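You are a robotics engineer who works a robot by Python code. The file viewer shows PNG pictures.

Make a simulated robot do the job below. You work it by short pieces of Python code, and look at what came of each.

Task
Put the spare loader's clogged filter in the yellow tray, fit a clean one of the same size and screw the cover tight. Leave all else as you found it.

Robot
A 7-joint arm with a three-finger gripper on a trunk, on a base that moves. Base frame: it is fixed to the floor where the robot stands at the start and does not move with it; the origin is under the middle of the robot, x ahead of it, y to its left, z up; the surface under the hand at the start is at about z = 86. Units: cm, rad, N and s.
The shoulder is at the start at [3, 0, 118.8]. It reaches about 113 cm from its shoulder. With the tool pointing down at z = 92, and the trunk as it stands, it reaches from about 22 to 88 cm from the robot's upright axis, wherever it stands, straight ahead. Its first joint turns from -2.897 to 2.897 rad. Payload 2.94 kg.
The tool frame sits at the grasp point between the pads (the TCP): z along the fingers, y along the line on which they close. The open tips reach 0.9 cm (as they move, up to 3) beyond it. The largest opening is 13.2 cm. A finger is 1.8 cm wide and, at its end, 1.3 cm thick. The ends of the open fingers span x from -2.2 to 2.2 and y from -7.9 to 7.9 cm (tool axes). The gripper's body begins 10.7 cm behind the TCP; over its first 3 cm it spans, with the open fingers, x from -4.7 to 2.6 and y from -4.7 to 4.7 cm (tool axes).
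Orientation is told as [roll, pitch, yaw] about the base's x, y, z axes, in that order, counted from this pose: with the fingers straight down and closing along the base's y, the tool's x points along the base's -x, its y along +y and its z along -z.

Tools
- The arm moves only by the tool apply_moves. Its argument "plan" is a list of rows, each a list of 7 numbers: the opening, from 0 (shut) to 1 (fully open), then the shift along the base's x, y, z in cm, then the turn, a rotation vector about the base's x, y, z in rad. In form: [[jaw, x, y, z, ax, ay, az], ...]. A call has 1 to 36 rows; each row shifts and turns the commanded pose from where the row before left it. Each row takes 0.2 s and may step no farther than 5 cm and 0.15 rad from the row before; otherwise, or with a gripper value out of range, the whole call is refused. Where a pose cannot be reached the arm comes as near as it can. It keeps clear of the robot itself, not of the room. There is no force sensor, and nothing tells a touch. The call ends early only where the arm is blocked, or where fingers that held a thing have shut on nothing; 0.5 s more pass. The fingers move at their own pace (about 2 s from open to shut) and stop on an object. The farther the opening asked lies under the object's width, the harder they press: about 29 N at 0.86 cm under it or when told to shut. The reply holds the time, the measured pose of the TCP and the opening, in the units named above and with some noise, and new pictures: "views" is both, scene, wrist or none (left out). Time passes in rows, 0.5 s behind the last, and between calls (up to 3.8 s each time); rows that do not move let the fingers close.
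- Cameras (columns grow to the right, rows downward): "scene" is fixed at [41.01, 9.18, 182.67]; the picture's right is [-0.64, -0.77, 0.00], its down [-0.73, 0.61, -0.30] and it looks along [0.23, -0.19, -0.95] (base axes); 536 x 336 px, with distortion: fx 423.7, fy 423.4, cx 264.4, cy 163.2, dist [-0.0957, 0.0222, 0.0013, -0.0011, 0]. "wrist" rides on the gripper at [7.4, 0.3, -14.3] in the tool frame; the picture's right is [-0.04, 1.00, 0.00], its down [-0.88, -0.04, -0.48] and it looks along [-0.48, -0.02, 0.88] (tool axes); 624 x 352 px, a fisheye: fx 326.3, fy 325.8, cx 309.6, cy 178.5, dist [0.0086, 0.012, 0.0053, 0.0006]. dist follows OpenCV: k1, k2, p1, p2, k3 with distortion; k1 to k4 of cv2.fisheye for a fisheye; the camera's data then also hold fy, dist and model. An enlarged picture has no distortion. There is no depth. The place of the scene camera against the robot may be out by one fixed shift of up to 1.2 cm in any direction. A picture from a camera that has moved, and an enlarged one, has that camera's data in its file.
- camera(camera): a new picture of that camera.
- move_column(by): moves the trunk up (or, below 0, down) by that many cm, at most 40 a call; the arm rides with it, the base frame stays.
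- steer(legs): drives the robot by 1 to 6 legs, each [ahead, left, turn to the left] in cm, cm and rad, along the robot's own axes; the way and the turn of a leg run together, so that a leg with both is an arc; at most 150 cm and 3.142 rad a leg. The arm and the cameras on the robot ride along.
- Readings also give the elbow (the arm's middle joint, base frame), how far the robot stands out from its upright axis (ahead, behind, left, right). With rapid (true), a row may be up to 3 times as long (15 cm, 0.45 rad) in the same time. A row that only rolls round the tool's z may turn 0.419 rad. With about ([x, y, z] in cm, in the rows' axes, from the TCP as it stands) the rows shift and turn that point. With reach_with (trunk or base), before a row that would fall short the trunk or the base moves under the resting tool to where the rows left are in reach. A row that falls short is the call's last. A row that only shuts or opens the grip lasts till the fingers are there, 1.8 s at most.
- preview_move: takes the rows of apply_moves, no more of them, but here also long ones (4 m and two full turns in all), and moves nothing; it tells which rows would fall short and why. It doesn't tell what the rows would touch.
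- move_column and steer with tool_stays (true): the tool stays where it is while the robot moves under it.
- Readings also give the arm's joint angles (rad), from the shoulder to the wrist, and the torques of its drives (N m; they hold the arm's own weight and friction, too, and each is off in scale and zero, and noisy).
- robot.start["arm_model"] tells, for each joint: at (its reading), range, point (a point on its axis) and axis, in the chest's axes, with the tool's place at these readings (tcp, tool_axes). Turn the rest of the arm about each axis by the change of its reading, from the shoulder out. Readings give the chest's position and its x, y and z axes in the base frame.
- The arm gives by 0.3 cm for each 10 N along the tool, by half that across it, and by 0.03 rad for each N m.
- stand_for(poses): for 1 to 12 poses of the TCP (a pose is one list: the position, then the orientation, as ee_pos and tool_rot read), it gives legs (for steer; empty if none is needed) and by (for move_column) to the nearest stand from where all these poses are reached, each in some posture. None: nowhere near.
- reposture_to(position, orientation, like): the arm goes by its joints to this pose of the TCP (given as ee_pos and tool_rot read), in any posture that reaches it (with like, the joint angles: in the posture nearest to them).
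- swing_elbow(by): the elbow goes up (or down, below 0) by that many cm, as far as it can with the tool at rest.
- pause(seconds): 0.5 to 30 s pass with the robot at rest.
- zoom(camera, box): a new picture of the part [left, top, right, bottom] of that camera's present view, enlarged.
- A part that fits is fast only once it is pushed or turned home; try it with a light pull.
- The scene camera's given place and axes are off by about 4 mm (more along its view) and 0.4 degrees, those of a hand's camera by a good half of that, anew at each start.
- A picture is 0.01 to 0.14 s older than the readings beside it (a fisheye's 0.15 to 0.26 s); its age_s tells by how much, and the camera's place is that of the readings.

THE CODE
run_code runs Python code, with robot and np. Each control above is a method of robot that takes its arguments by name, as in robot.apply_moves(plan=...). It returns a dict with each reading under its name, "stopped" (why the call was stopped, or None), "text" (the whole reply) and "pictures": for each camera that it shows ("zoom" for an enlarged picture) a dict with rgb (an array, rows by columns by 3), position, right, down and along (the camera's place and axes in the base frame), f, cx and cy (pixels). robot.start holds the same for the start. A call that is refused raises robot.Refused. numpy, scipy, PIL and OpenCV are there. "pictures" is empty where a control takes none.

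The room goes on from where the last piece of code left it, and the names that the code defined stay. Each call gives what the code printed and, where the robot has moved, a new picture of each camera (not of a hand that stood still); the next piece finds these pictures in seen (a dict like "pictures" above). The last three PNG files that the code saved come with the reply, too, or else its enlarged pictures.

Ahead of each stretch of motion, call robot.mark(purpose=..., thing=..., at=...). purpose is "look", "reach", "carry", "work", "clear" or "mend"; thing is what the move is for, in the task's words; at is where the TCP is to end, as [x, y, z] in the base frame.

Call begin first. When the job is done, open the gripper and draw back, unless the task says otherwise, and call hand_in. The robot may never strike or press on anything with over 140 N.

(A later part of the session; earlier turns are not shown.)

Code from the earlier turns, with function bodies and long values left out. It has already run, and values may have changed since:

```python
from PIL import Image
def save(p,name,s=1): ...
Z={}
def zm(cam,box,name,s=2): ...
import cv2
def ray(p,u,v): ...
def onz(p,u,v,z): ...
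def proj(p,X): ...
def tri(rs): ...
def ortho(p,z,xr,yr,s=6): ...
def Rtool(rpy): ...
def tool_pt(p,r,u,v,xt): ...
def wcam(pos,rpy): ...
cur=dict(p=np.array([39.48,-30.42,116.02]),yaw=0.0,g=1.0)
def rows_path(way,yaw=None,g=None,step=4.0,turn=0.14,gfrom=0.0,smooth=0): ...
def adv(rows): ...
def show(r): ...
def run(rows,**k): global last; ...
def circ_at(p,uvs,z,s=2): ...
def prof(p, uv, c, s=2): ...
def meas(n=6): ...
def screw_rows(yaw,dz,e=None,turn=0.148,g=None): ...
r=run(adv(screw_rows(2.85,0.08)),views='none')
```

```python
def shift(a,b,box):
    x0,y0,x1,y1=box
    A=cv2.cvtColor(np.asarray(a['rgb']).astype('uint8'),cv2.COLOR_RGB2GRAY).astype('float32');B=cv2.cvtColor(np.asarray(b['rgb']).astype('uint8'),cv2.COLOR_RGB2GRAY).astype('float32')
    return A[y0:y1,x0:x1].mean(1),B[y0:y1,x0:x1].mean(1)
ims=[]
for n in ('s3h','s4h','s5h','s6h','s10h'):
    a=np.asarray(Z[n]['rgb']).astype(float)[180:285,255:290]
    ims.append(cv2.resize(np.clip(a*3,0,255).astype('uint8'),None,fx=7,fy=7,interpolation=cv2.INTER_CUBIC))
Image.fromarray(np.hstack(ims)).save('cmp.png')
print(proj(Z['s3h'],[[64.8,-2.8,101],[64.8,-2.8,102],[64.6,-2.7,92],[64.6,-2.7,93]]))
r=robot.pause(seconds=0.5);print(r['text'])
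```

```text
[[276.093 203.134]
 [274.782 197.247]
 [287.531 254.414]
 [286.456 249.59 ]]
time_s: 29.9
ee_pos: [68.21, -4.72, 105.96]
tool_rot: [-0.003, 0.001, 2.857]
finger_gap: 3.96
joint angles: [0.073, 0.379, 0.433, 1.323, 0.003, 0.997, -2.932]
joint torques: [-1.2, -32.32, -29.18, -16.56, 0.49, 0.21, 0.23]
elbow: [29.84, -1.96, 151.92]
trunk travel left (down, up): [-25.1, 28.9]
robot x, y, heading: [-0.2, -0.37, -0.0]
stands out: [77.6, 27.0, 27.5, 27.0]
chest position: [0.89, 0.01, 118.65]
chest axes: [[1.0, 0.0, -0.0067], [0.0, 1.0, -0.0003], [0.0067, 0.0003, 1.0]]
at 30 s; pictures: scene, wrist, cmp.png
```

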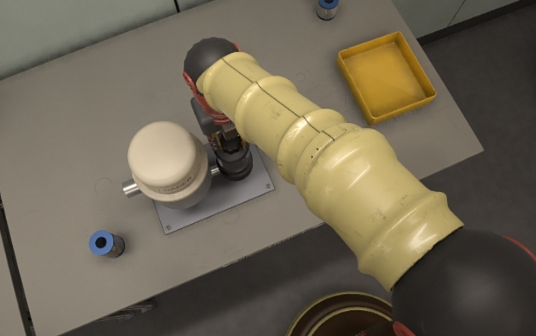

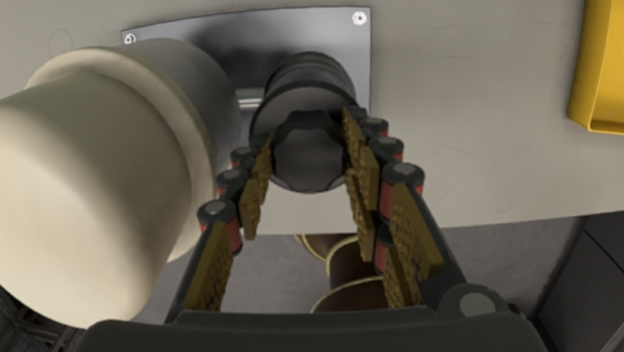

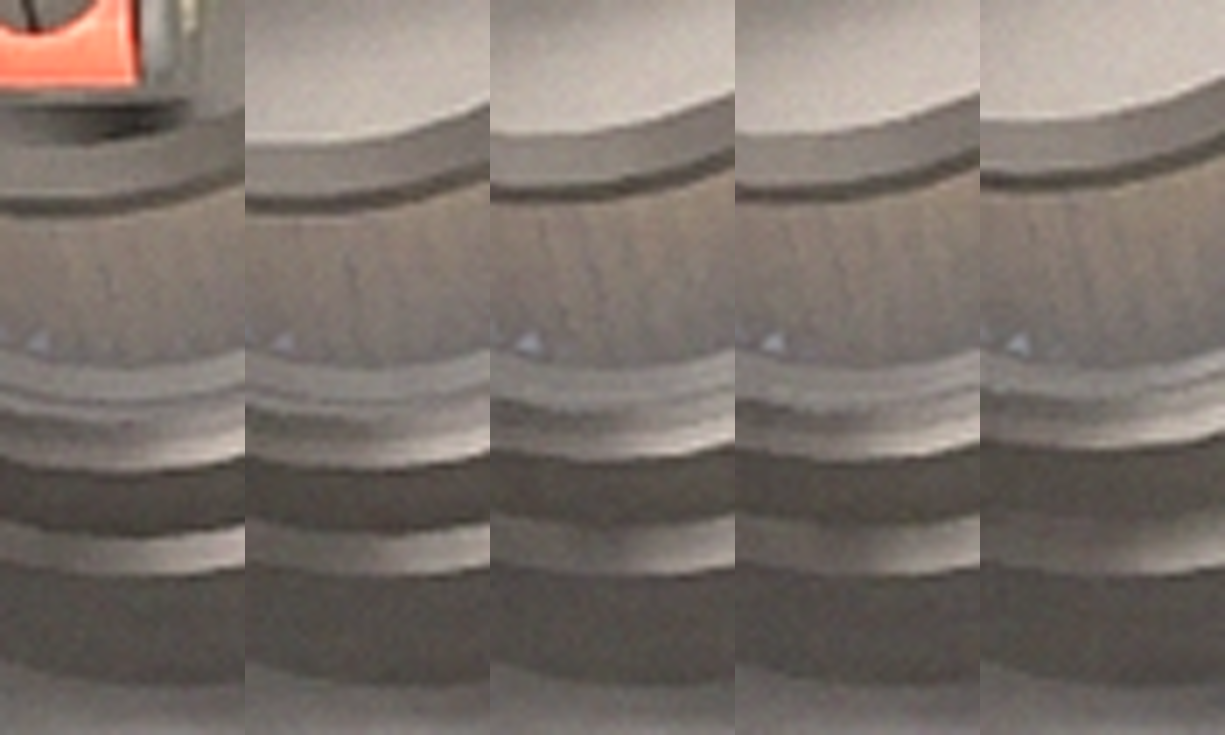

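```python
def clean(rows): return [[0.0 if abs(v)<1e-9 else float(v) for v in q] for q in rows]
robot.mark(purpose='reach',thing='the cover',at=[68.25,-4.66,106.0])
rows=adv([[0.2,0,0,-0.25,0,0,0],[0.40,0,0,0,0,0,0]])
rows+=adv(rows_path([[68.30,-4.78,108.6]],step=1.4))
rows+=adv(rows_path([cur['p']],yaw=2.85-1.5*np.pi,turn=0.4))
rows+=adv(rows_path([[68.34,-4.65,105.9]],step=1.4))
rows+=adv([[0.2,0,0,0,0,0,0]])
r=run(clean(rows),views='none');r11=r
assert r['stopped'] is None and 3.8<r['finger_gap']<4.1
robot.mark(purpose='work',thing='the cover',at=[68.25,-4.66,106.5])
ecc=0.0
r=run(adv(screw_rows(1.28,0.2+0.3)),views='none');r12=r
zm('scene',[190,110,275,195],'s12h',2);
```

```text
time_s: 35.1
ee_pos: [68.26, -4.55, 106.04]
tool_rot: [-0.003, 0.004, -1.858]
finger_gap: 3.96
joint angles: [0.073, 0.387, 0.429, 1.312, 0.005, 1.009, 1.782]
joint torques: [-0.64, -26.47, -23.5, -13.09, 0.45, 0.0, 0.1]
elbow: [30.6, -1.68, 151.93]
joints allow a turn about the tool's z of: [1.222, -4.712]
trunk travel left (down, up): [-25.1, 28.9]
robot x, y, heading: [-0.2, -0.37, -0.0]
stands out: [73.5, 27.0, 27.5, 27.0]
chest position: [0.51, 0.01, 118.63]
chest axes: [[1.0, 0.0, -0.0055], [0.0, 1.0, -0.0005], [0.0055, 0.0005, 1.0]]
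cmd {'p': array([ 68.34,  -4.65, 105.9 ]), 'yaw': np.float64(-1.8623889803846896), 'g': np.float64(0.2)}
time_s: 39.9
ee_pos: [68.16, -4.68, 106.32]
tool_rot: [-0.004, 0.002, 1.286]
finger_gap: 3.96
joint angles: [0.07, 0.379, 0.431, 1.319, -0.005, 1.004, -1.354]
joint torques: [-2.32, -29.75, -27.67, -16.06, 0.9, -0.23, 0.26]
elbow: [30.14, -2.01, 152.13]
joints allow a turn about the tool's z of: [4.363, -1.571]
trunk travel left (down, up): [-25.1, 28.9]
robot x, y, heading: [-0.2, -0.37, -0.0]
stands out: [73.3, 27.0, 27.4, 27.0]
chest position: [0.62, 0.03, 118.65]
chest axes: [[1.0, 0.0, -0.0058], [0.0, 1.0, -0.0001], [0.0058, 0.0001, 1.0]]
cmd {'p': array([ 68.34,  -4.65, 106.4 ]), 'yaw': np.float64(1.2799999999999998), 'g': np.float64(0.2)}
at 40 s; pictures: scene, wrist, s12h.png
```

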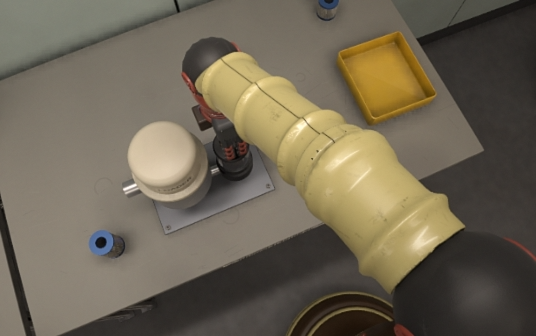

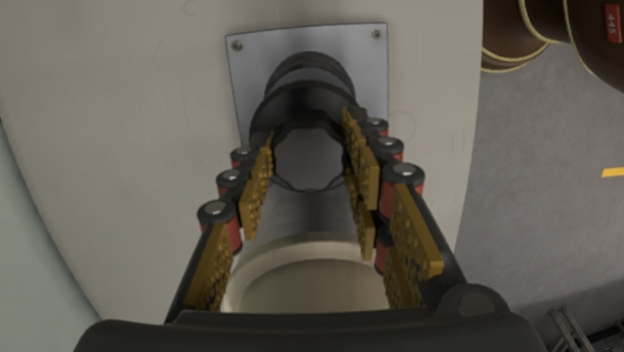

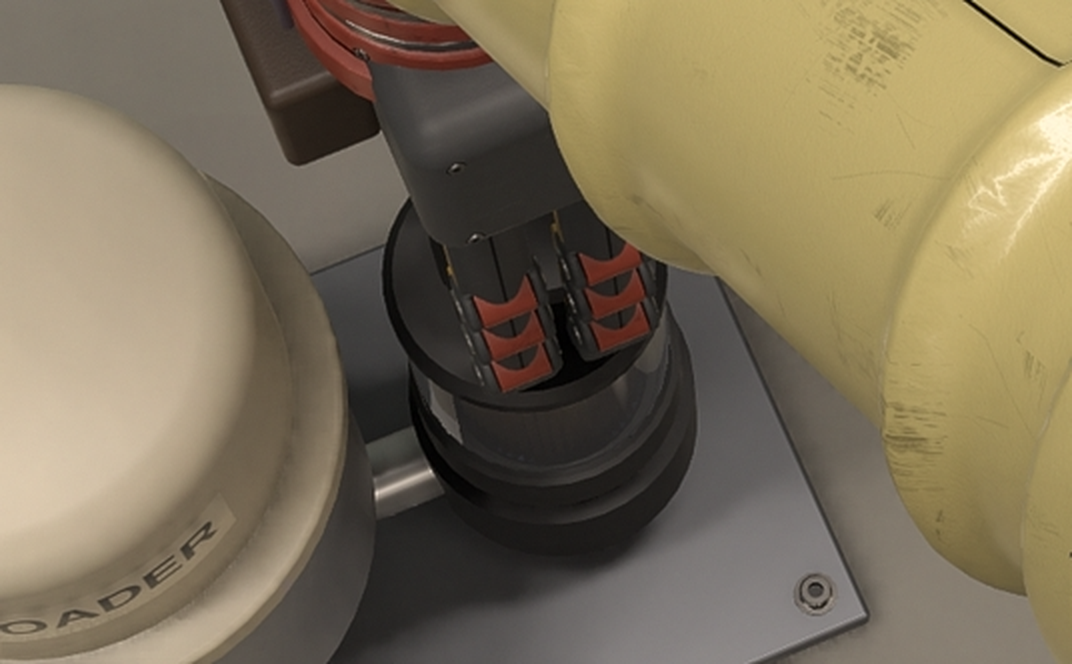

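```python
r=run(adv([[0.2,0,0,0.2,0,0,0],[0.2,0,0,0.2,0,0,0]]),views='none');r13=r
```

```text
time_s: 40.4
ee_pos: [68.16, -4.68, 106.32]
tool_rot: [-0.004, 0.002, 1.286]
finger_gap: 3.96
joint angles: [0.07, 0.375, 0.431, 1.323, -0.005, 1.002, -1.356]
joint torques: [-2.25, -33.9, -30.17, -17.36, 0.84, 0.0, 0.07]
elbow: [30.34, -2.11, 152.07]
joints allow a turn about the tool's z of: [4.363, -1.571]
trunk travel left (down, up): [-25.1, 28.9]
robot x, y, heading: [-0.2, -0.37, -0.0]
stands out: [73.3, 27.0, 27.4, 27.0]
chest position: [0.82, 0.03, 118.55]
chest axes: [[1.0, 0.0, -0.0065], [0.0, 1.0, 0.0], [0.0065, 0.0, 1.0]]
cmd {'p': array([ 68.34,  -4.65, 106.8 ]), 'yaw': np.float64(1.2799999999999998), 'g': np.float64(0.2)}
at 40 s; pictures: scene, wrist
```

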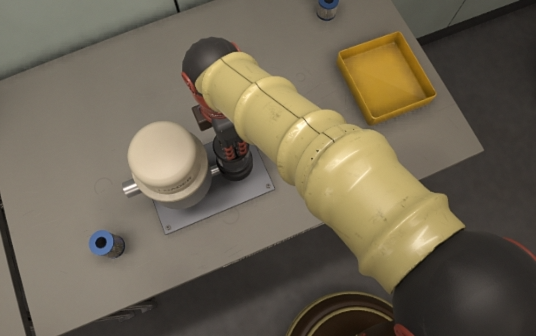

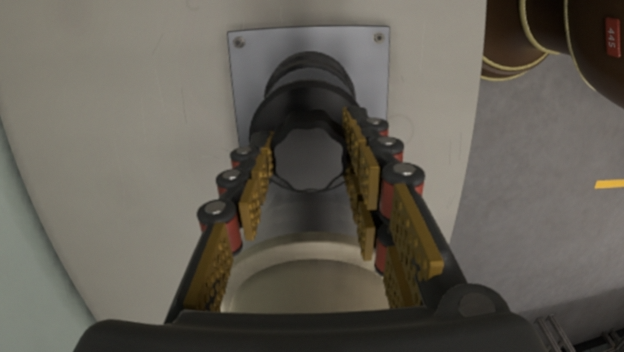

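```python
r=run(adv(screw_rows(2.85,0.08)),views='none');r14=r
zm('scene',[190,110,275,195],'s14h',2);
def cmpz(names):
    ims=[]
    for n in names:
        a=np.asarray(Z[n]['rgb']).astype(float)[180:285,255:290]
        ims.append(cv2.resize(np.clip(a*3,0,255).astype('uint8'),None,fx=7,fy=7,interpolation=cv2.INTER_CUBIC))
    Image.fromarray(np.hstack(ims)).save('cmp.png')
cmpz(['s3h','s6h','s10h','s12h','s14h'])
```

```text
time_s: 43.0
ee_pos: [68.3, -4.68, 106.36]
tool_rot: [-0.003, 0.002, 2.853]
finger_gap: 3.96
joint angles: [0.072, 0.372, 0.431, 1.325, 0.002, 1.004, -2.927]
joint torques: [-2.35, -37.37, -35.0, -20.68, 0.78, -0.04, 0.23]
elbow: [30.29, -1.96, 152.21]
joints allow a turn about the tool's z of: [5.934, 0.0]
trunk travel left (down, up): [-25.1, 28.9]
robot x, y, heading: [-0.2, -0.37, -0.0]
stands out: [77.6, 27.0, 27.4, 27.0]
chest position: [0.83, -0.02, 118.67]
chest axes: [[1.0, -0.0001, -0.0075], [0.0001, 1.0, 0.0], [0.0075, 0.0, 1.0]]
cmd {'p': array([ 68.34,  -4.65, 106.88]), 'yaw': np.float64(2.85), 'g': np.float64(0.2)}
at 43 s; pictures: scene, wrist, s14h.png, cmp.png
```

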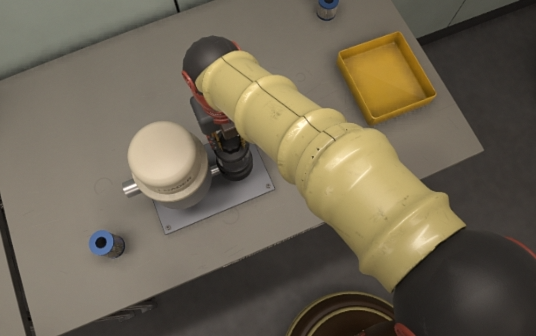

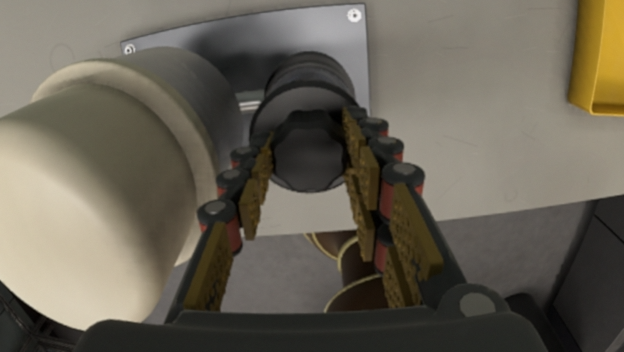

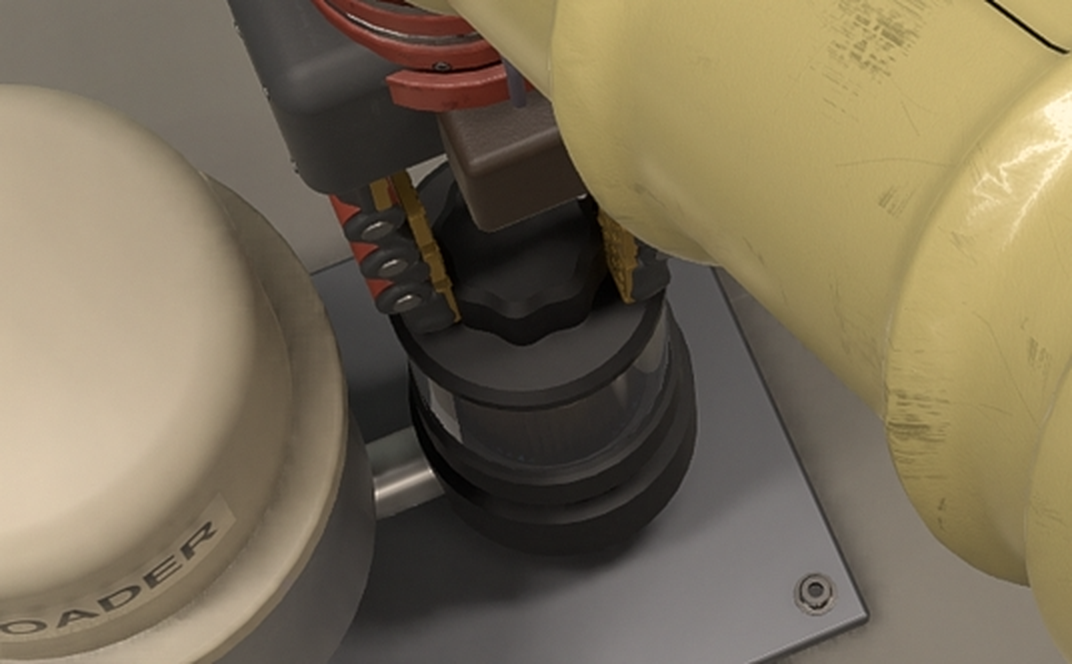

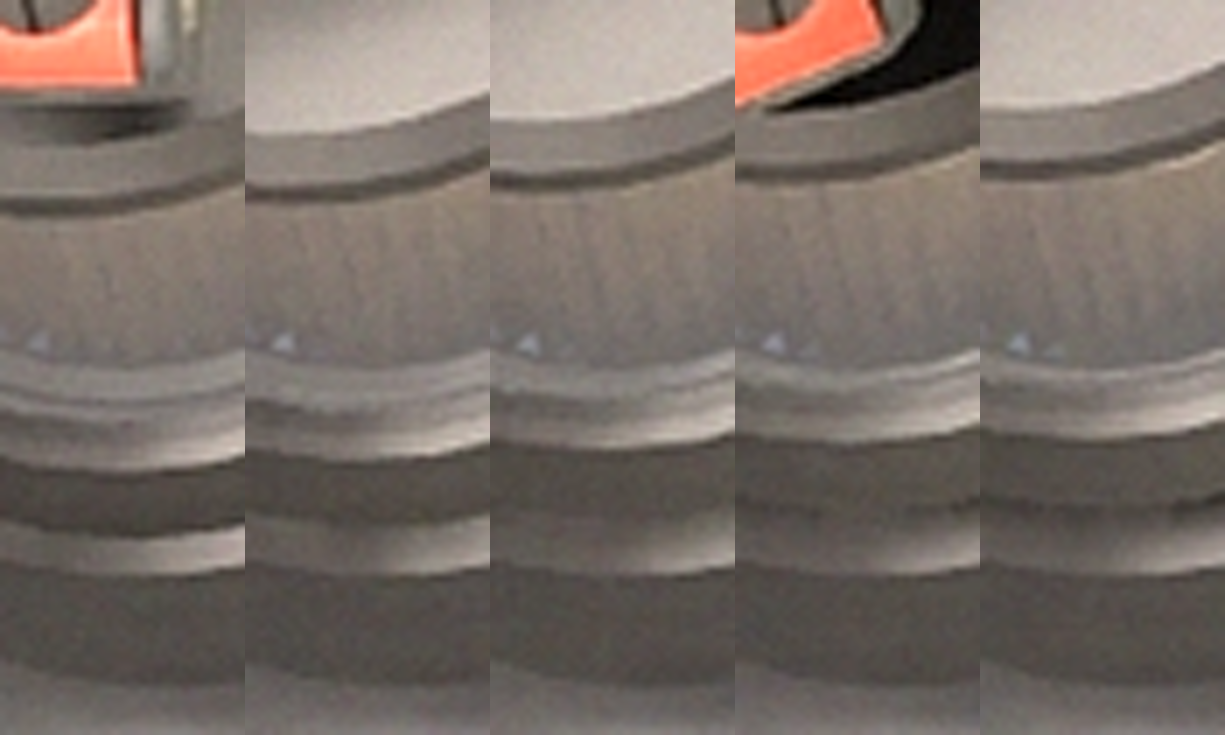

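```python
robot.mark(purpose='reach',thing='the cover',at=[68.25,-4.66,106.3])
rows=adv([[0.2,0,0,-0.6,0,0,0],[0.40,0,0,0,0,0,0]])
rows+=adv(rows_path([[68.30,-4.78,108.9]],step=1.4))
rows+=adv(rows_path([cur['p']],yaw=2.85-1.5*np.pi,turn=0.4))
rows+=adv(rows_path([[68.34,-4.65,106.2]],step=1.4))
rows+=adv([[0.2,0,0,0,0,0,0]])
r=run(clean(rows),views='none');r15=r
assert r['stopped'] is None and 3.8<r['finger_gap']<4.1
robot.mark(purpose='work',thing='the cover',at=[68.25,-4.66,106.8])
r=run(adv(screw_rows(-0.3,0.1+0.45)),views='none');r16=r
zm('scene',[190,110,275,195],'s16h',2);
```

```text
time_s: 48.4
ee_pos: [68.29, -4.53, 106.4]
tool_rot: [-0.006, -0.002, -1.861]
finger_gap: 3.96
joint angles: [0.072, 0.389, 0.426, 1.309, -0.002, 1.019, 1.789]
joint torques: [-0.56, -26.53, -24.24, -14.07, 0.21, -0.52, 0.14]
elbow: [30.31, -1.91, 151.6]
joints allow a turn about the tool's z of: [1.222, -4.712]
trunk travel left (down, up): [-25.1, 28.9]
robot x, y, heading: [-0.2, -0.37, -0.0]
stands out: [73.6, 27.0, 27.5, 27.0]
chest position: [0.59, 0.21, 118.71]
chest axes: [[1.0, 0.0, -0.0051], [0.0, 1.0, -0.0006], [0.0051, 0.0006, 1.0]]
cmd {'p': array([ 68.34,  -4.65, 106.2 ]), 'yaw': np.float64(-1.8623889803846896), 'g': np.float64(0.2)}
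time_s: 51.0
ee_pos: [68.22, -4.63, 106.58]
tool_rot: [-0.006, -0.002, -0.301]
finger_gap: 3.96
joint angles: [0.07, 0.377, 0.429, 1.318, -0.005, 1.011, 0.234]
joint torques: [-1.39, -33.09, -30.49, -18.28, 0.45, -0.75, 0.1]
elbow: [30.02, -1.85, 152.0]
joints allow a turn about the tool's z of: [2.793, -3.142]
trunk travel left (down, up): [-25.1, 28.9]
robot x, y, heading: [-0.2, -0.37, -0.0]
stands out: [73.3, 27.0, 27.5, 27.0]
chest position: [0.73, -0.07, 118.64]
chest axes: [[1.0, -0.0001, -0.006], [0.0001, 1.0, -0.0003], [0.006, 0.0003, 1.0]]
cmd {'p': array([ 68.34,  -4.65, 106.75]), 'yaw': np.float64(-0.30000000000000004), 'g': np.float64(0.2)}
at 51 s; pictures: scene, wrist, s16h.png
```

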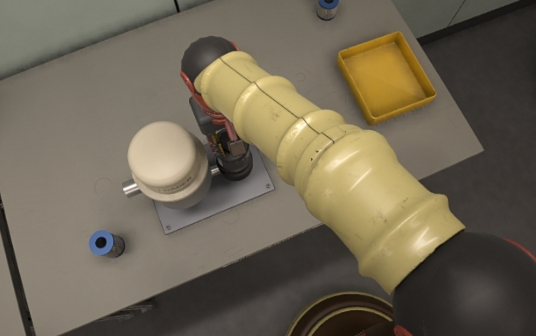

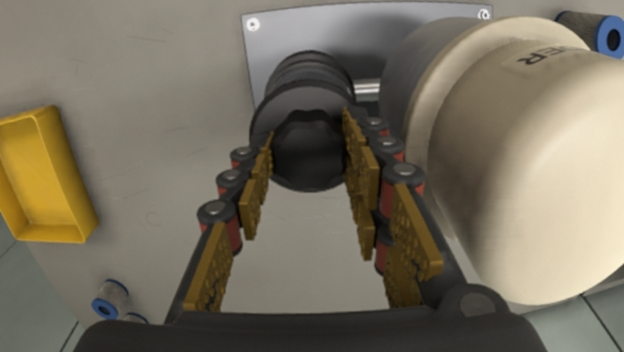

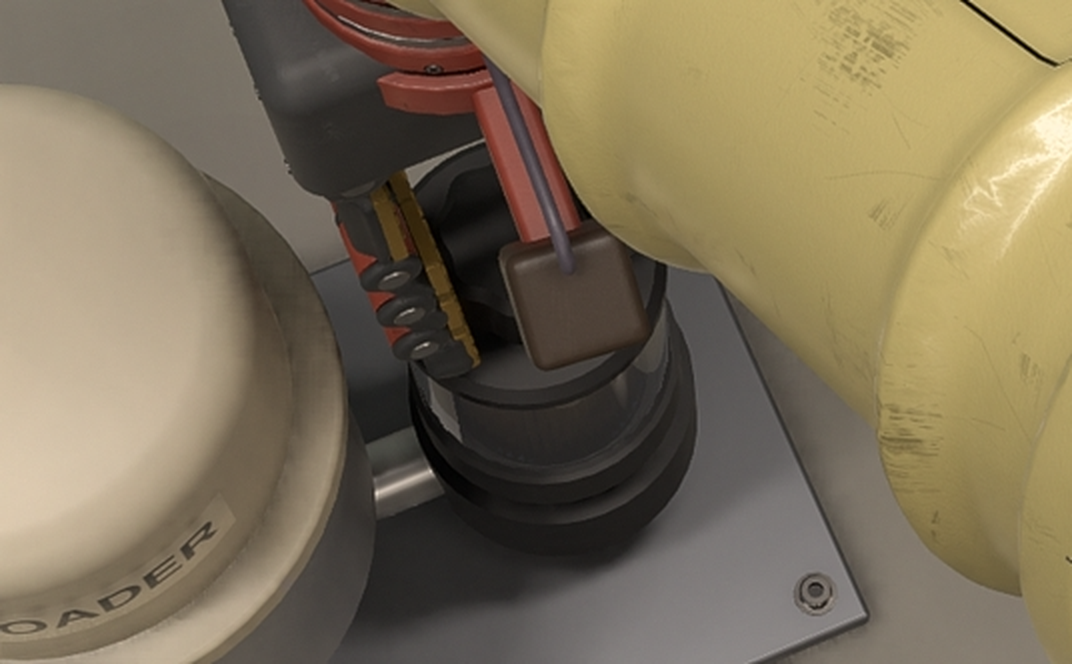

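```python
zm('wrist',[545,0,624,70],'w16a',1.5);
r=run(adv(screw_rows(1.28,0.1)),views='none');r17=r
zm('scene',[190,110,275,195],'s17h',2);
cmpz(['s10h','s12h','s14h','s16h','s17h'])
```

```text
time_s: 53.5
ee_pos: [68.23, -4.65, 106.61]
tool_rot: [-0.004, 0.004, 1.285]
finger_gap: 3.96
joint angles: [0.07, 0.375, 0.429, 1.319, -0.005, 1.011, -1.353]
joint torques: [-2.61, -33.07, -30.74, -17.98, 0.74, -0.5, 0.26]
elbow: [30.14, -1.81, 152.1]
joints allow a turn about the tool's z of: [4.363, -1.571]
trunk travel left (down, up): [-25.1, 28.9]
robot x, y, heading: [-0.2, -0.37, -0.0]
stands out: [73.3, 27.0, 27.4, 27.0]
chest position: [0.75, -0.09, 118.64]
chest axes: [[1.0, -0.0001, -0.0062], [0.0001, 1.0, -0.0001], [0.0062, 0.0001, 1.0]]
cmd {'p': array([ 68.34,  -4.65, 106.85]), 'yaw': np.float64(1.28), 'g': np.float64(0.2)}
at 53 s; pictures: scene, wrist, w16a.png, s17h.png, cmp.png
```

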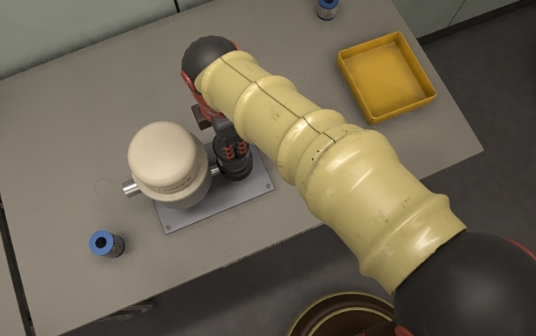

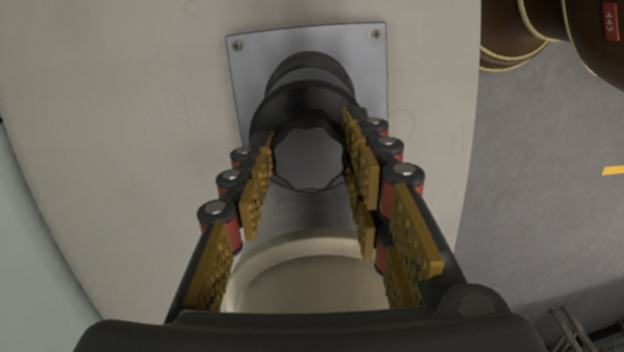

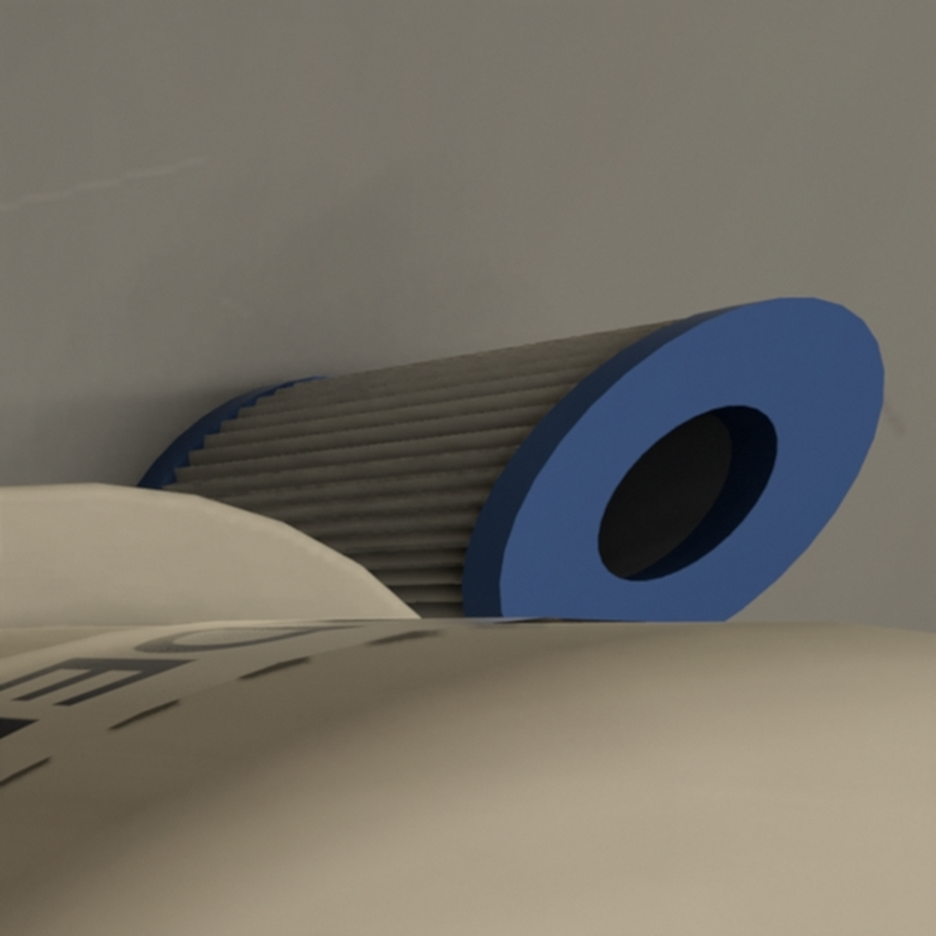

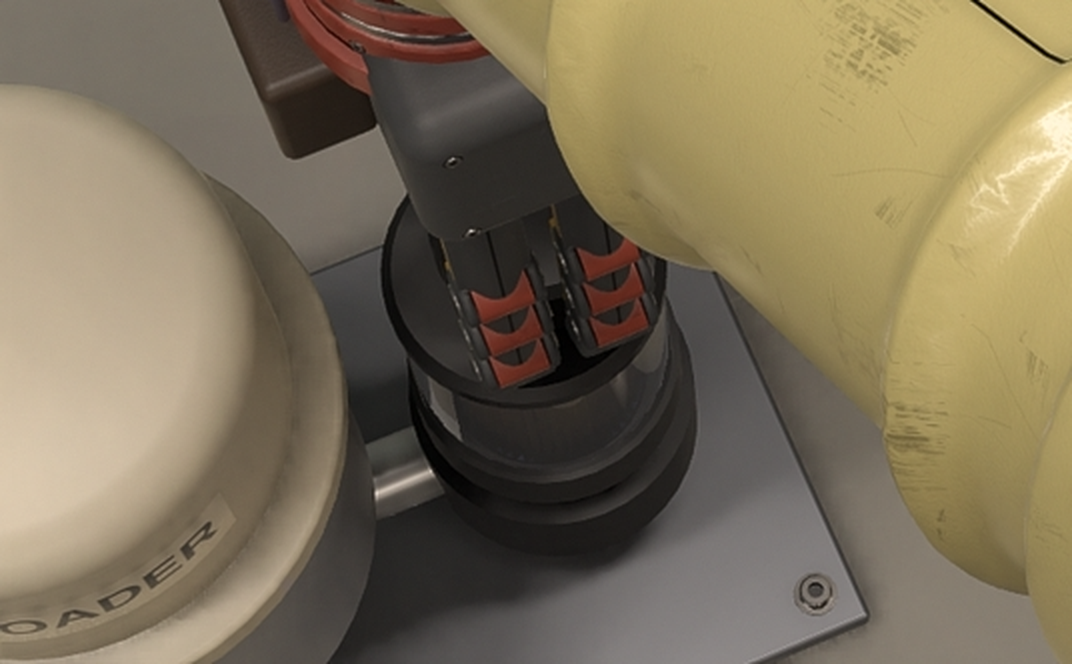

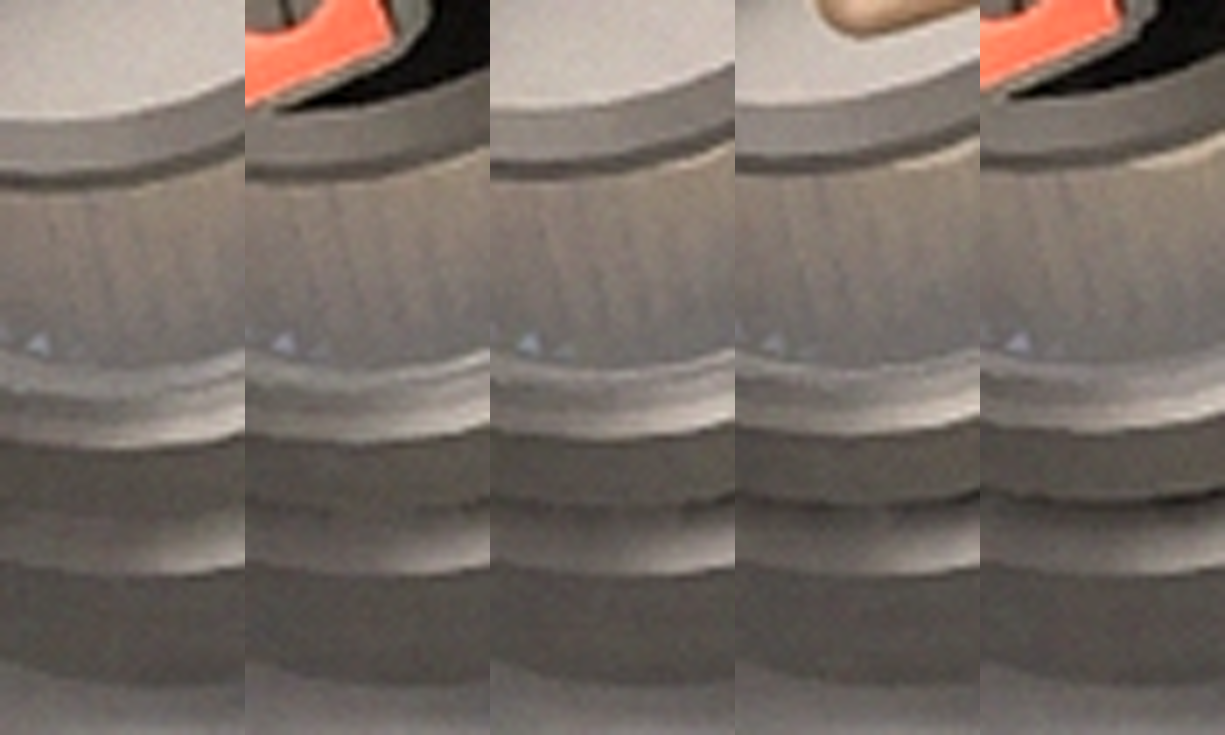

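```python
r=run(adv(screw_rows(2.85,0.1)),views='none');r18=r
zm('scene',[190,110,275,195],'s18h',2);
cmpz(['s12h','s14h','s16h','s17h','s18h'])
```

```text
time_s: 56.1
ee_pos: [68.29, -4.66, 107.15]
tool_rot: [-0.002, 0.0, 2.855]
finger_gap: 3.96
joint angles: [0.073, 0.377, 0.422, 1.312, 0.003, 1.025, -2.929]
joint torques: [-1.31, -26.05, -23.44, -13.37, 0.2, 0.02, 0.2]
elbow: [30.31, -2.03, 152.13]
joints allow a turn about the tool's z of: [5.934, 0.0]
trunk travel left (down, up): [-25.1, 28.9]
robot x, y, heading: [-0.2, -0.37, -0.0]
stands out: [77.6, 27.0, 27.5, 27.0]
chest position: [0.69, -0.04, 118.65]
chest axes: [[1.0, 0.0, -0.0056], [0.0, 1.0, -0.0005], [0.0056, 0.0005, 1.0]]
cmd {'p': array([ 68.34,  -4.65, 106.95]), 'yaw': np.float64(2.85), 'g': np.float64(0.2)}
at 56 s; pictures: scene, wrist, s18h.png, cmp.png
```

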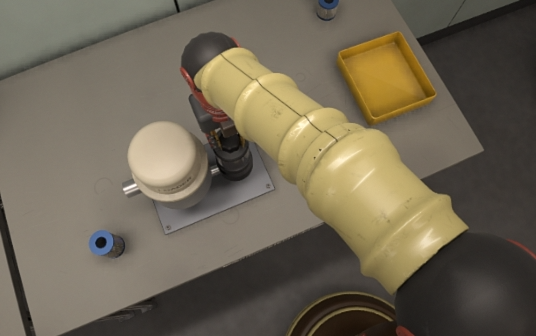

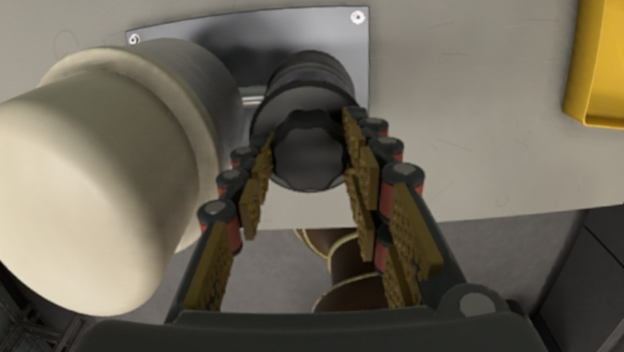

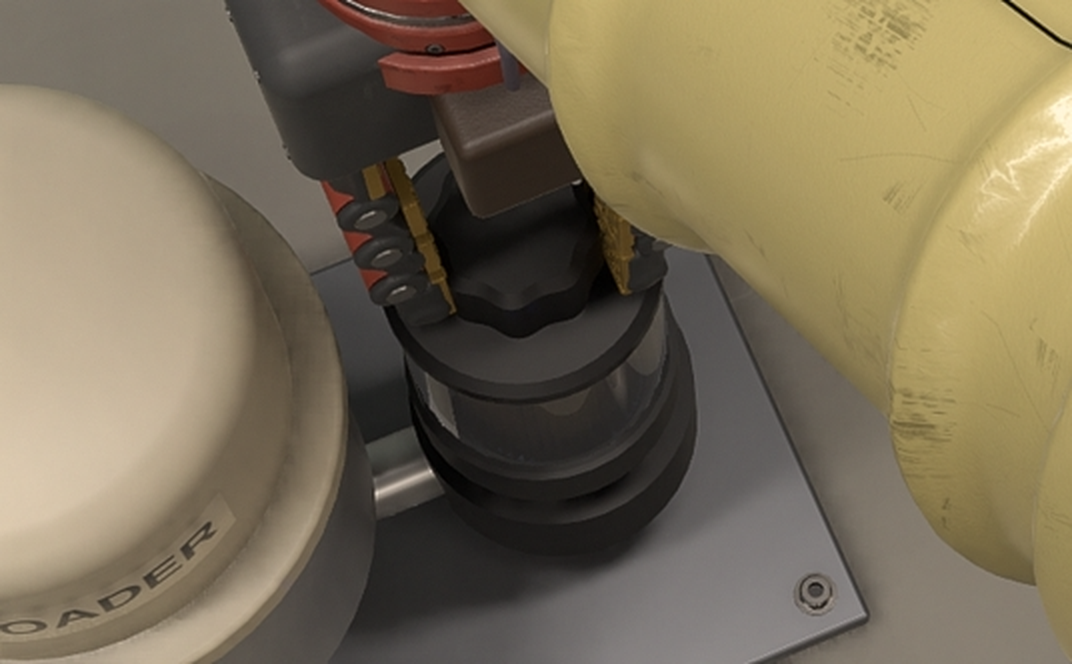

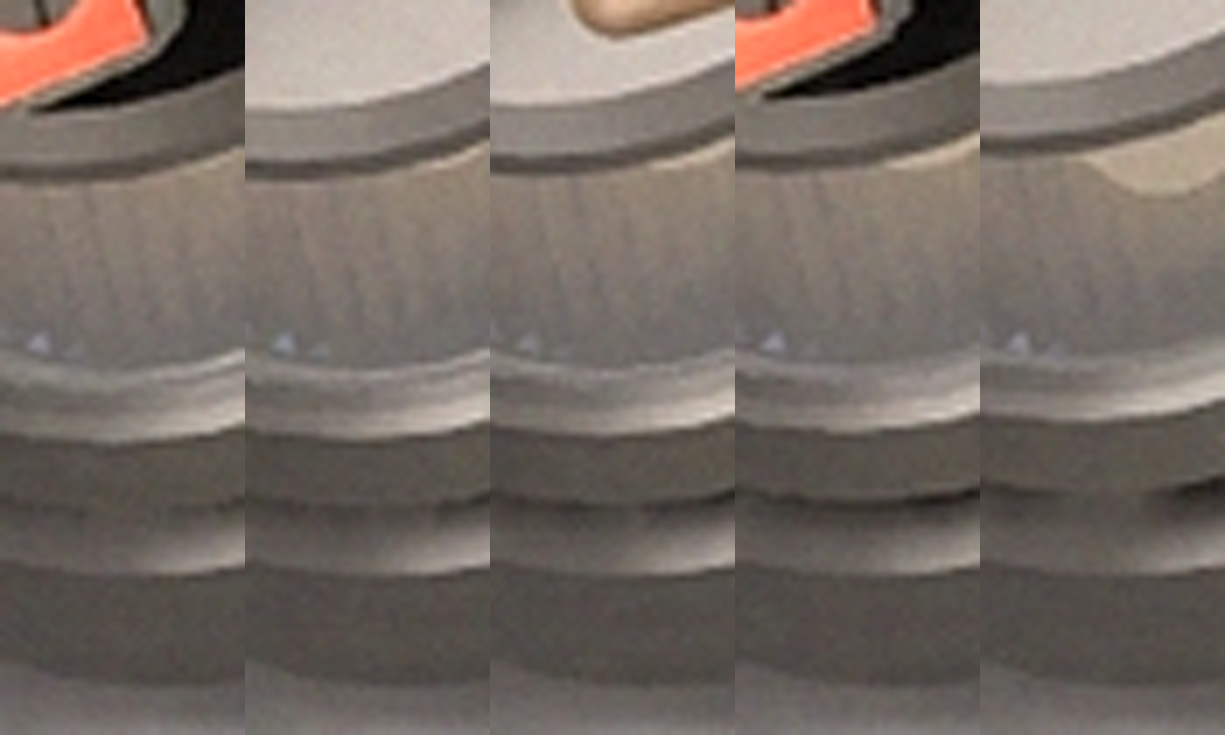

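```python
robot.mark(purpose='carry',thing='the cover',at=[53,-19,99.1])
rows=adv(rows_path([[68.34,-4.65,108.5]],step=1.6))
rows+=adv(rows_path([[68.34,-4.65,115.5]],step=2.5))
rows+=adv(rows_path([[68.2,-4.8,118],[60,-13,117.5],[53,-19,111],[53,-19,101]],yaw=1.28,smooth=2,step=3.2))
r=run(clean(rows),views='none');r19=r
zm('scene',[250,100,400,230],'s19c',2);
zm('scene',[195,120,275,190],'s19h',2);
```

```text
time_s: 60.5
ee_pos: [52.98, -18.9, 101.29]
tool_rot: [0.003, 0.002, 1.28]
finger_gap: 3.96
joint angles: [0.363, 0.14, 0.581, 1.644, -0.002, 0.775, -1.642]
joint torques: [-0.52, -20.71, -21.24, -11.69, 0.4, 0.18, 0.1]
elbow: [22.52, -7.63, 155.02]
joints allow a turn about the tool's z of: [4.538, -1.222]
trunk travel left (down, up): [-25.1, 28.9]
robot x, y, heading: [-0.2, -0.37, -0.0]
stands out: [59.3, 27.0, 27.3, 28.2]
chest position: [0.42, -0.13, 118.67]
chest axes: [[1.0, 0.0, -0.0042], [0.0, 1.0, 0.0004], [0.0042, -0.0004, 1.0]]
cmd {'p': array([ 53., -19., 101.]), 'yaw': np.float64(1.28), 'g': np.float64(0.2)}
at 61 s; pictures: scene, wrist, s19c.png, s19h.png
```

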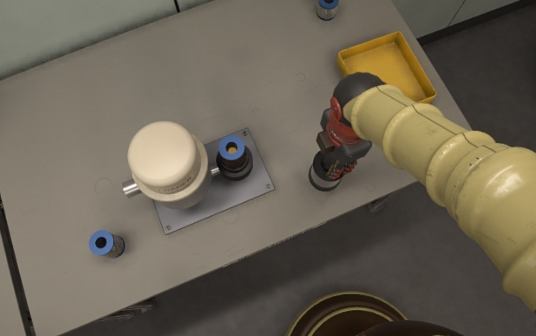

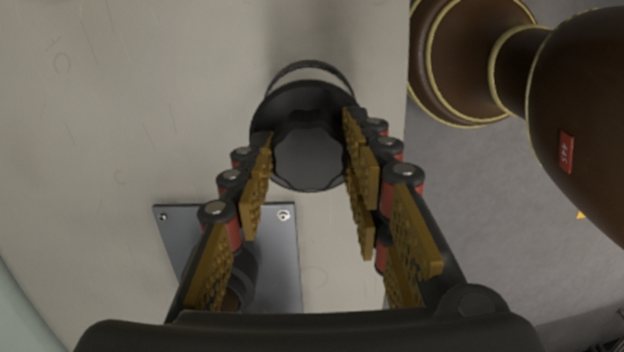

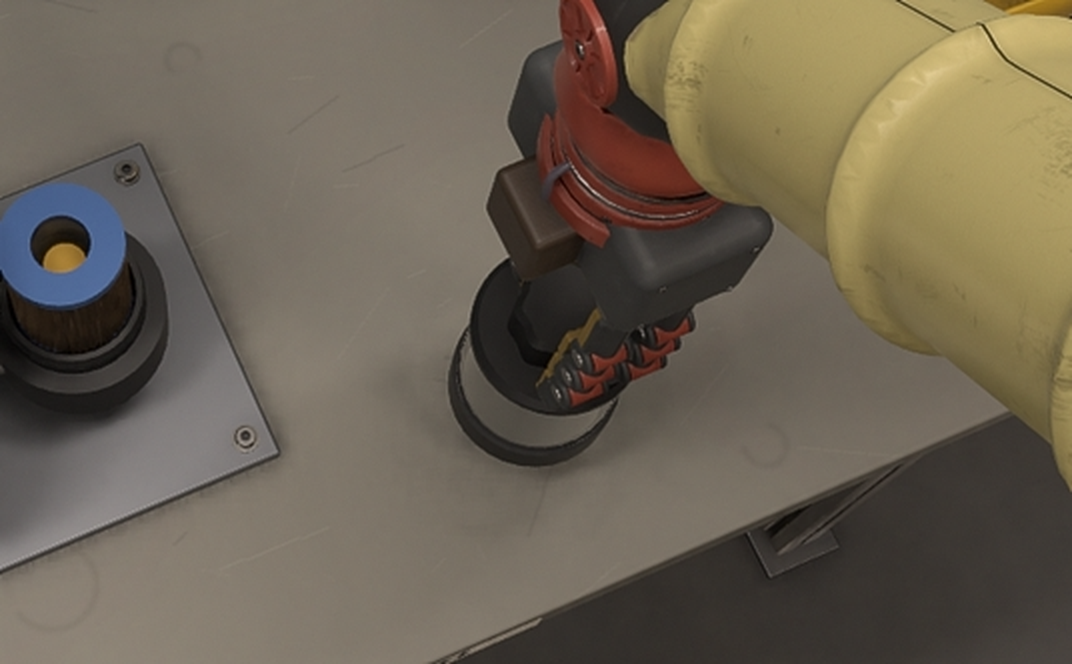

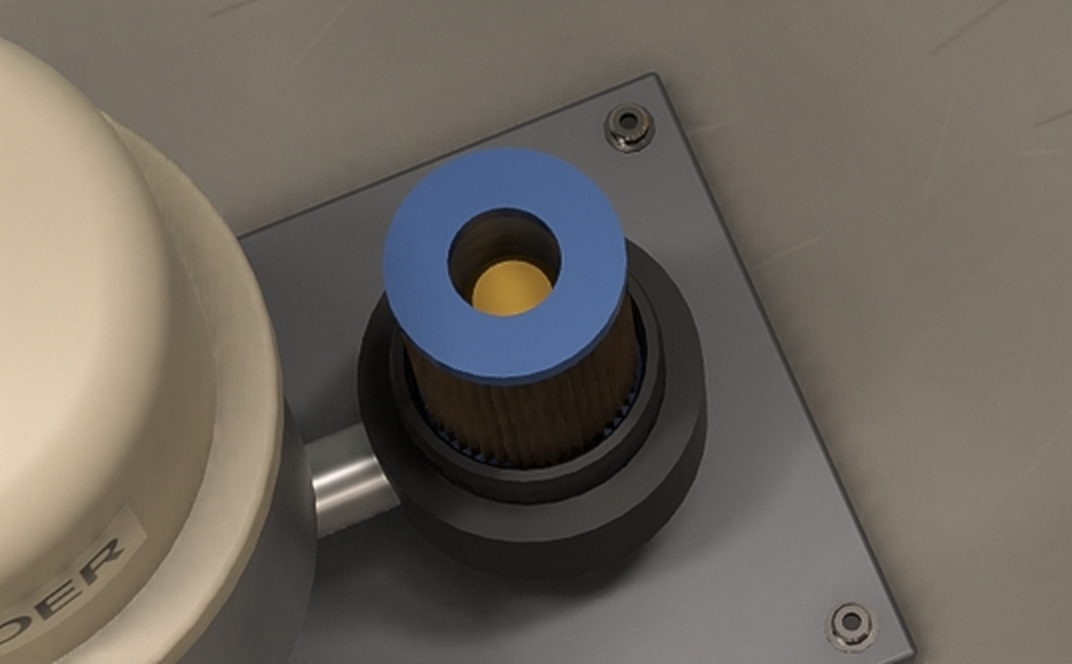

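```python
cb=[(449,390),(463,430),(500,458),(540,466),(580,454),(607,427)]
for z in (86,87,88,89,90): print('ring',z,circ_at(Z['s19c'],cb,z))
ot=[(384,262),(420,182),(505,148),(590,180),(626,262),(590,345),(505,377),(420,345)]
for z in (98,99,99.5,100,101): print('old top',z,circ_at(Z['s19h'],ot,z))
bt=[(358,375),(372,445),(440,522),(530,542),(620,518),(685,450),(704,370),(680,285),(630,237)]
for z in (90,91,91.5,92,93): print('base top',z,circ_at(Z['s19h'],bt,z))
ct=[(391,360),(410,420),(460,467),(525,482),(595,463),(645,410),(661,350),(650,300)]
for z in (92,93,93.5,94): print('collar top',z,circ_at(Z['s19h'],ct,z))
sp=[(472,298),(485,270),(512,260),(540,270),(553,290)]
for z in (95,96,97,98): print('spigot',z,circ_at(Z['s19h'],sp,z))
oh=[(448,262),(465,223),(505,209),(545,224),(561,262),(545,301),(505,316),(465,301)]
print('hole',circ_at(Z['s19h'],oh,99.7))
zm('wrist',[220,40,400,220],'w19h',1.5);
zm('wrist',[140,190,340,320],'w19p',1.5);
```

```text
ring 86 [ 52.813 -19.455   3.976   0.025]
ring 87 [ 52.691 -19.159   3.935   0.025]
ring 88 [ 52.569 -18.863   3.894   0.025]
ring 89 [ 52.447 -18.566   3.853   0.024]
ring 90 [ 52.325 -18.27    3.811   0.024]
old top 98 [68.584 -4.799  2.724  0.018]
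old top 99 [68.258 -4.634  2.692  0.018]
old top 99.5 [68.095 -4.551  2.675  0.018]
old top 100 [67.932 -4.468  2.659  0.018]
old top 101 [67.607 -4.303  2.627  0.018]
base top 90 [68.507 -4.794  4.241  0.028]
base top 91 [68.211 -4.643  4.195  0.027]
base top 91.5 [68.062 -4.568  4.172  0.027]
base top 92 [67.914 -4.493  4.149  0.027]
base top 93 [67.617 -4.342  4.103  0.027]
collar top 92 [68.422 -4.74   3.215  0.011]
collar top 93 [68.12  -4.586  3.18   0.011]
collar top 93.5 [67.969 -4.509  3.162  0.011]
collar top 94 [67.817 -4.432  3.145  0.011]
spigot 95 [68.747 -4.861  0.946  0.009]
spigot 96 [68.43  -4.701  0.936  0.009]
spigot 97 [68.114 -4.541  0.925  0.009]
spigot 98 [67.798 -4.381  0.914  0.009]
hole [68.031 -4.501  1.253  0.016]
at 61 s; pictures: w19h.png, w19p.png
```

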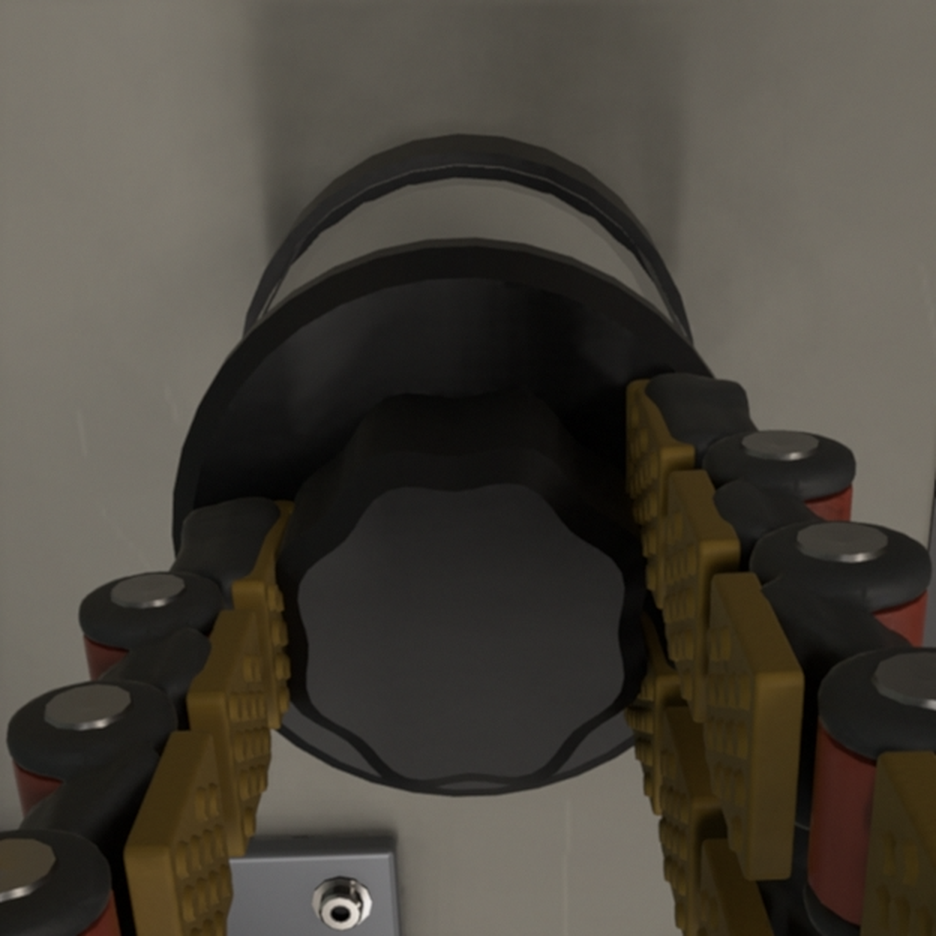

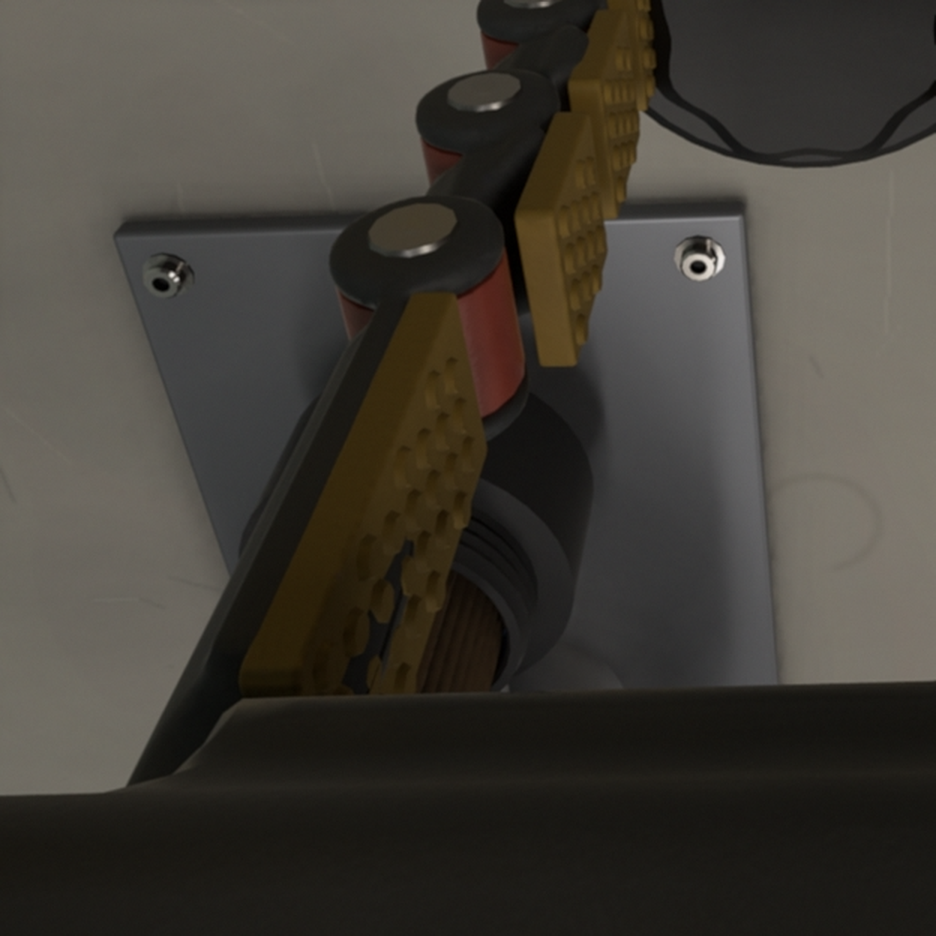

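```python
teeth=[(415,392),(428,420),(447,442),(470,458),(597,443),(620,418),(636,385)]
for z in (92,92.5,93): print('teeth',z,circ_at(Z['s19h'],teeth,z))
r=run(clean(adv(rows_path([[53,-19,98.85]],step=0.8))),views='none');r20=r
```

```text
teeth 92 [68.289 -4.592  2.715  0.01 ]
teeth 92.5 [68.138 -4.516  2.7    0.01 ]
teeth 93 [67.988 -4.44   2.685  0.01 ]
time_s: 61.5
ee_pos: [52.91, -18.97, 99.13]
tool_rot: [0.003, 0.002, 1.28]
finger_gap: 3.96
joint angles: [0.365, 0.166, 0.6, 1.641, -0.002, 0.733, -1.646]
joint torques: [-0.85, -21.36, -20.6, -10.83, 0.3, 0.13, 0.17]
elbow: [23.72, -7.86, 154.33]
joints allow a turn about the tool's z of: [4.538, -1.222]
trunk travel left (down, up): [-25.1, 28.9]
robot x, y, heading: [-0.2, -0.37, -0.0]
stands out: [59.3, 27.0, 27.3, 28.3]
chest position: [0.44, -0.15, 118.67]
chest axes: [[1.0, 0.0, -0.0043], [0.0, 1.0, 0.0006], [0.0043, -0.0006, 1.0]]
cmd {'p': array([ 53.  , -19.  ,  98.85]), 'yaw': np.float64(1.28), 'g': np.float64(0.2)}
at 62 s; pictures: scene, wrist
```

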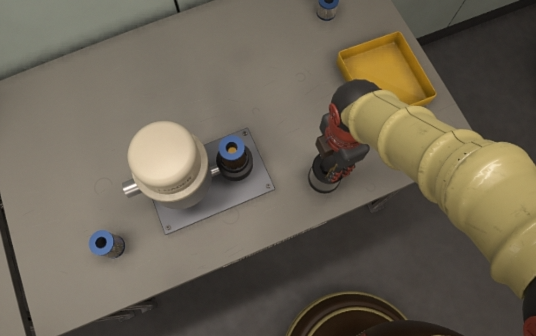

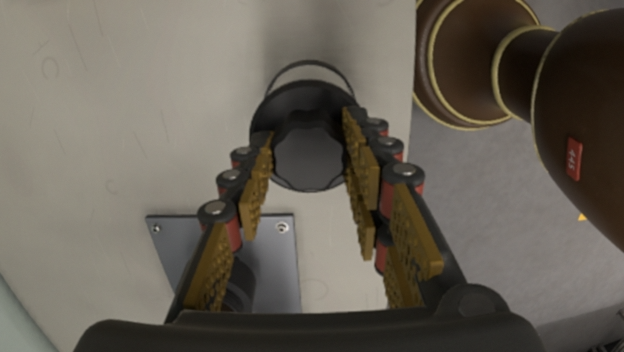

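```python
r=run(clean(adv(rows_path([[53,-19,98.45]],step=0.2))),views='none');r21=r
```

```text
time_s: 62.1
ee_pos: [53.0, -18.97, 98.68]
tool_rot: [0.003, 0.002, 1.28]
finger_gap: 3.96
joint angles: [0.365, 0.171, 0.604, 1.639, -0.002, 0.726, -1.644]
joint torques: [-0.78, -21.81, -21.35, -11.05, 0.34, 0.11, 0.09]
elbow: [23.78, -8.02, 153.97]
joints allow a turn about the tool's z of: [4.538, -1.222]
trunk travel left (down, up): [-25.1, 28.9]
robot x, y, heading: [-0.2, -0.37, -0.0]
stands out: [59.4, 27.0, 27.3, 28.3]
chest position: [0.44, -0.15, 118.67]
chest axes: [[1.0, 0.0, -0.0044], [0.0, 1.0, 0.0006], [0.0044, -0.0006, 1.0]]
cmd {'p': array([ 53.  , -19.  ,  98.45]), 'yaw': np.float64(1.28), 'g': np.float64(0.2)}
at 62 s; pictures: scene, wrist
```

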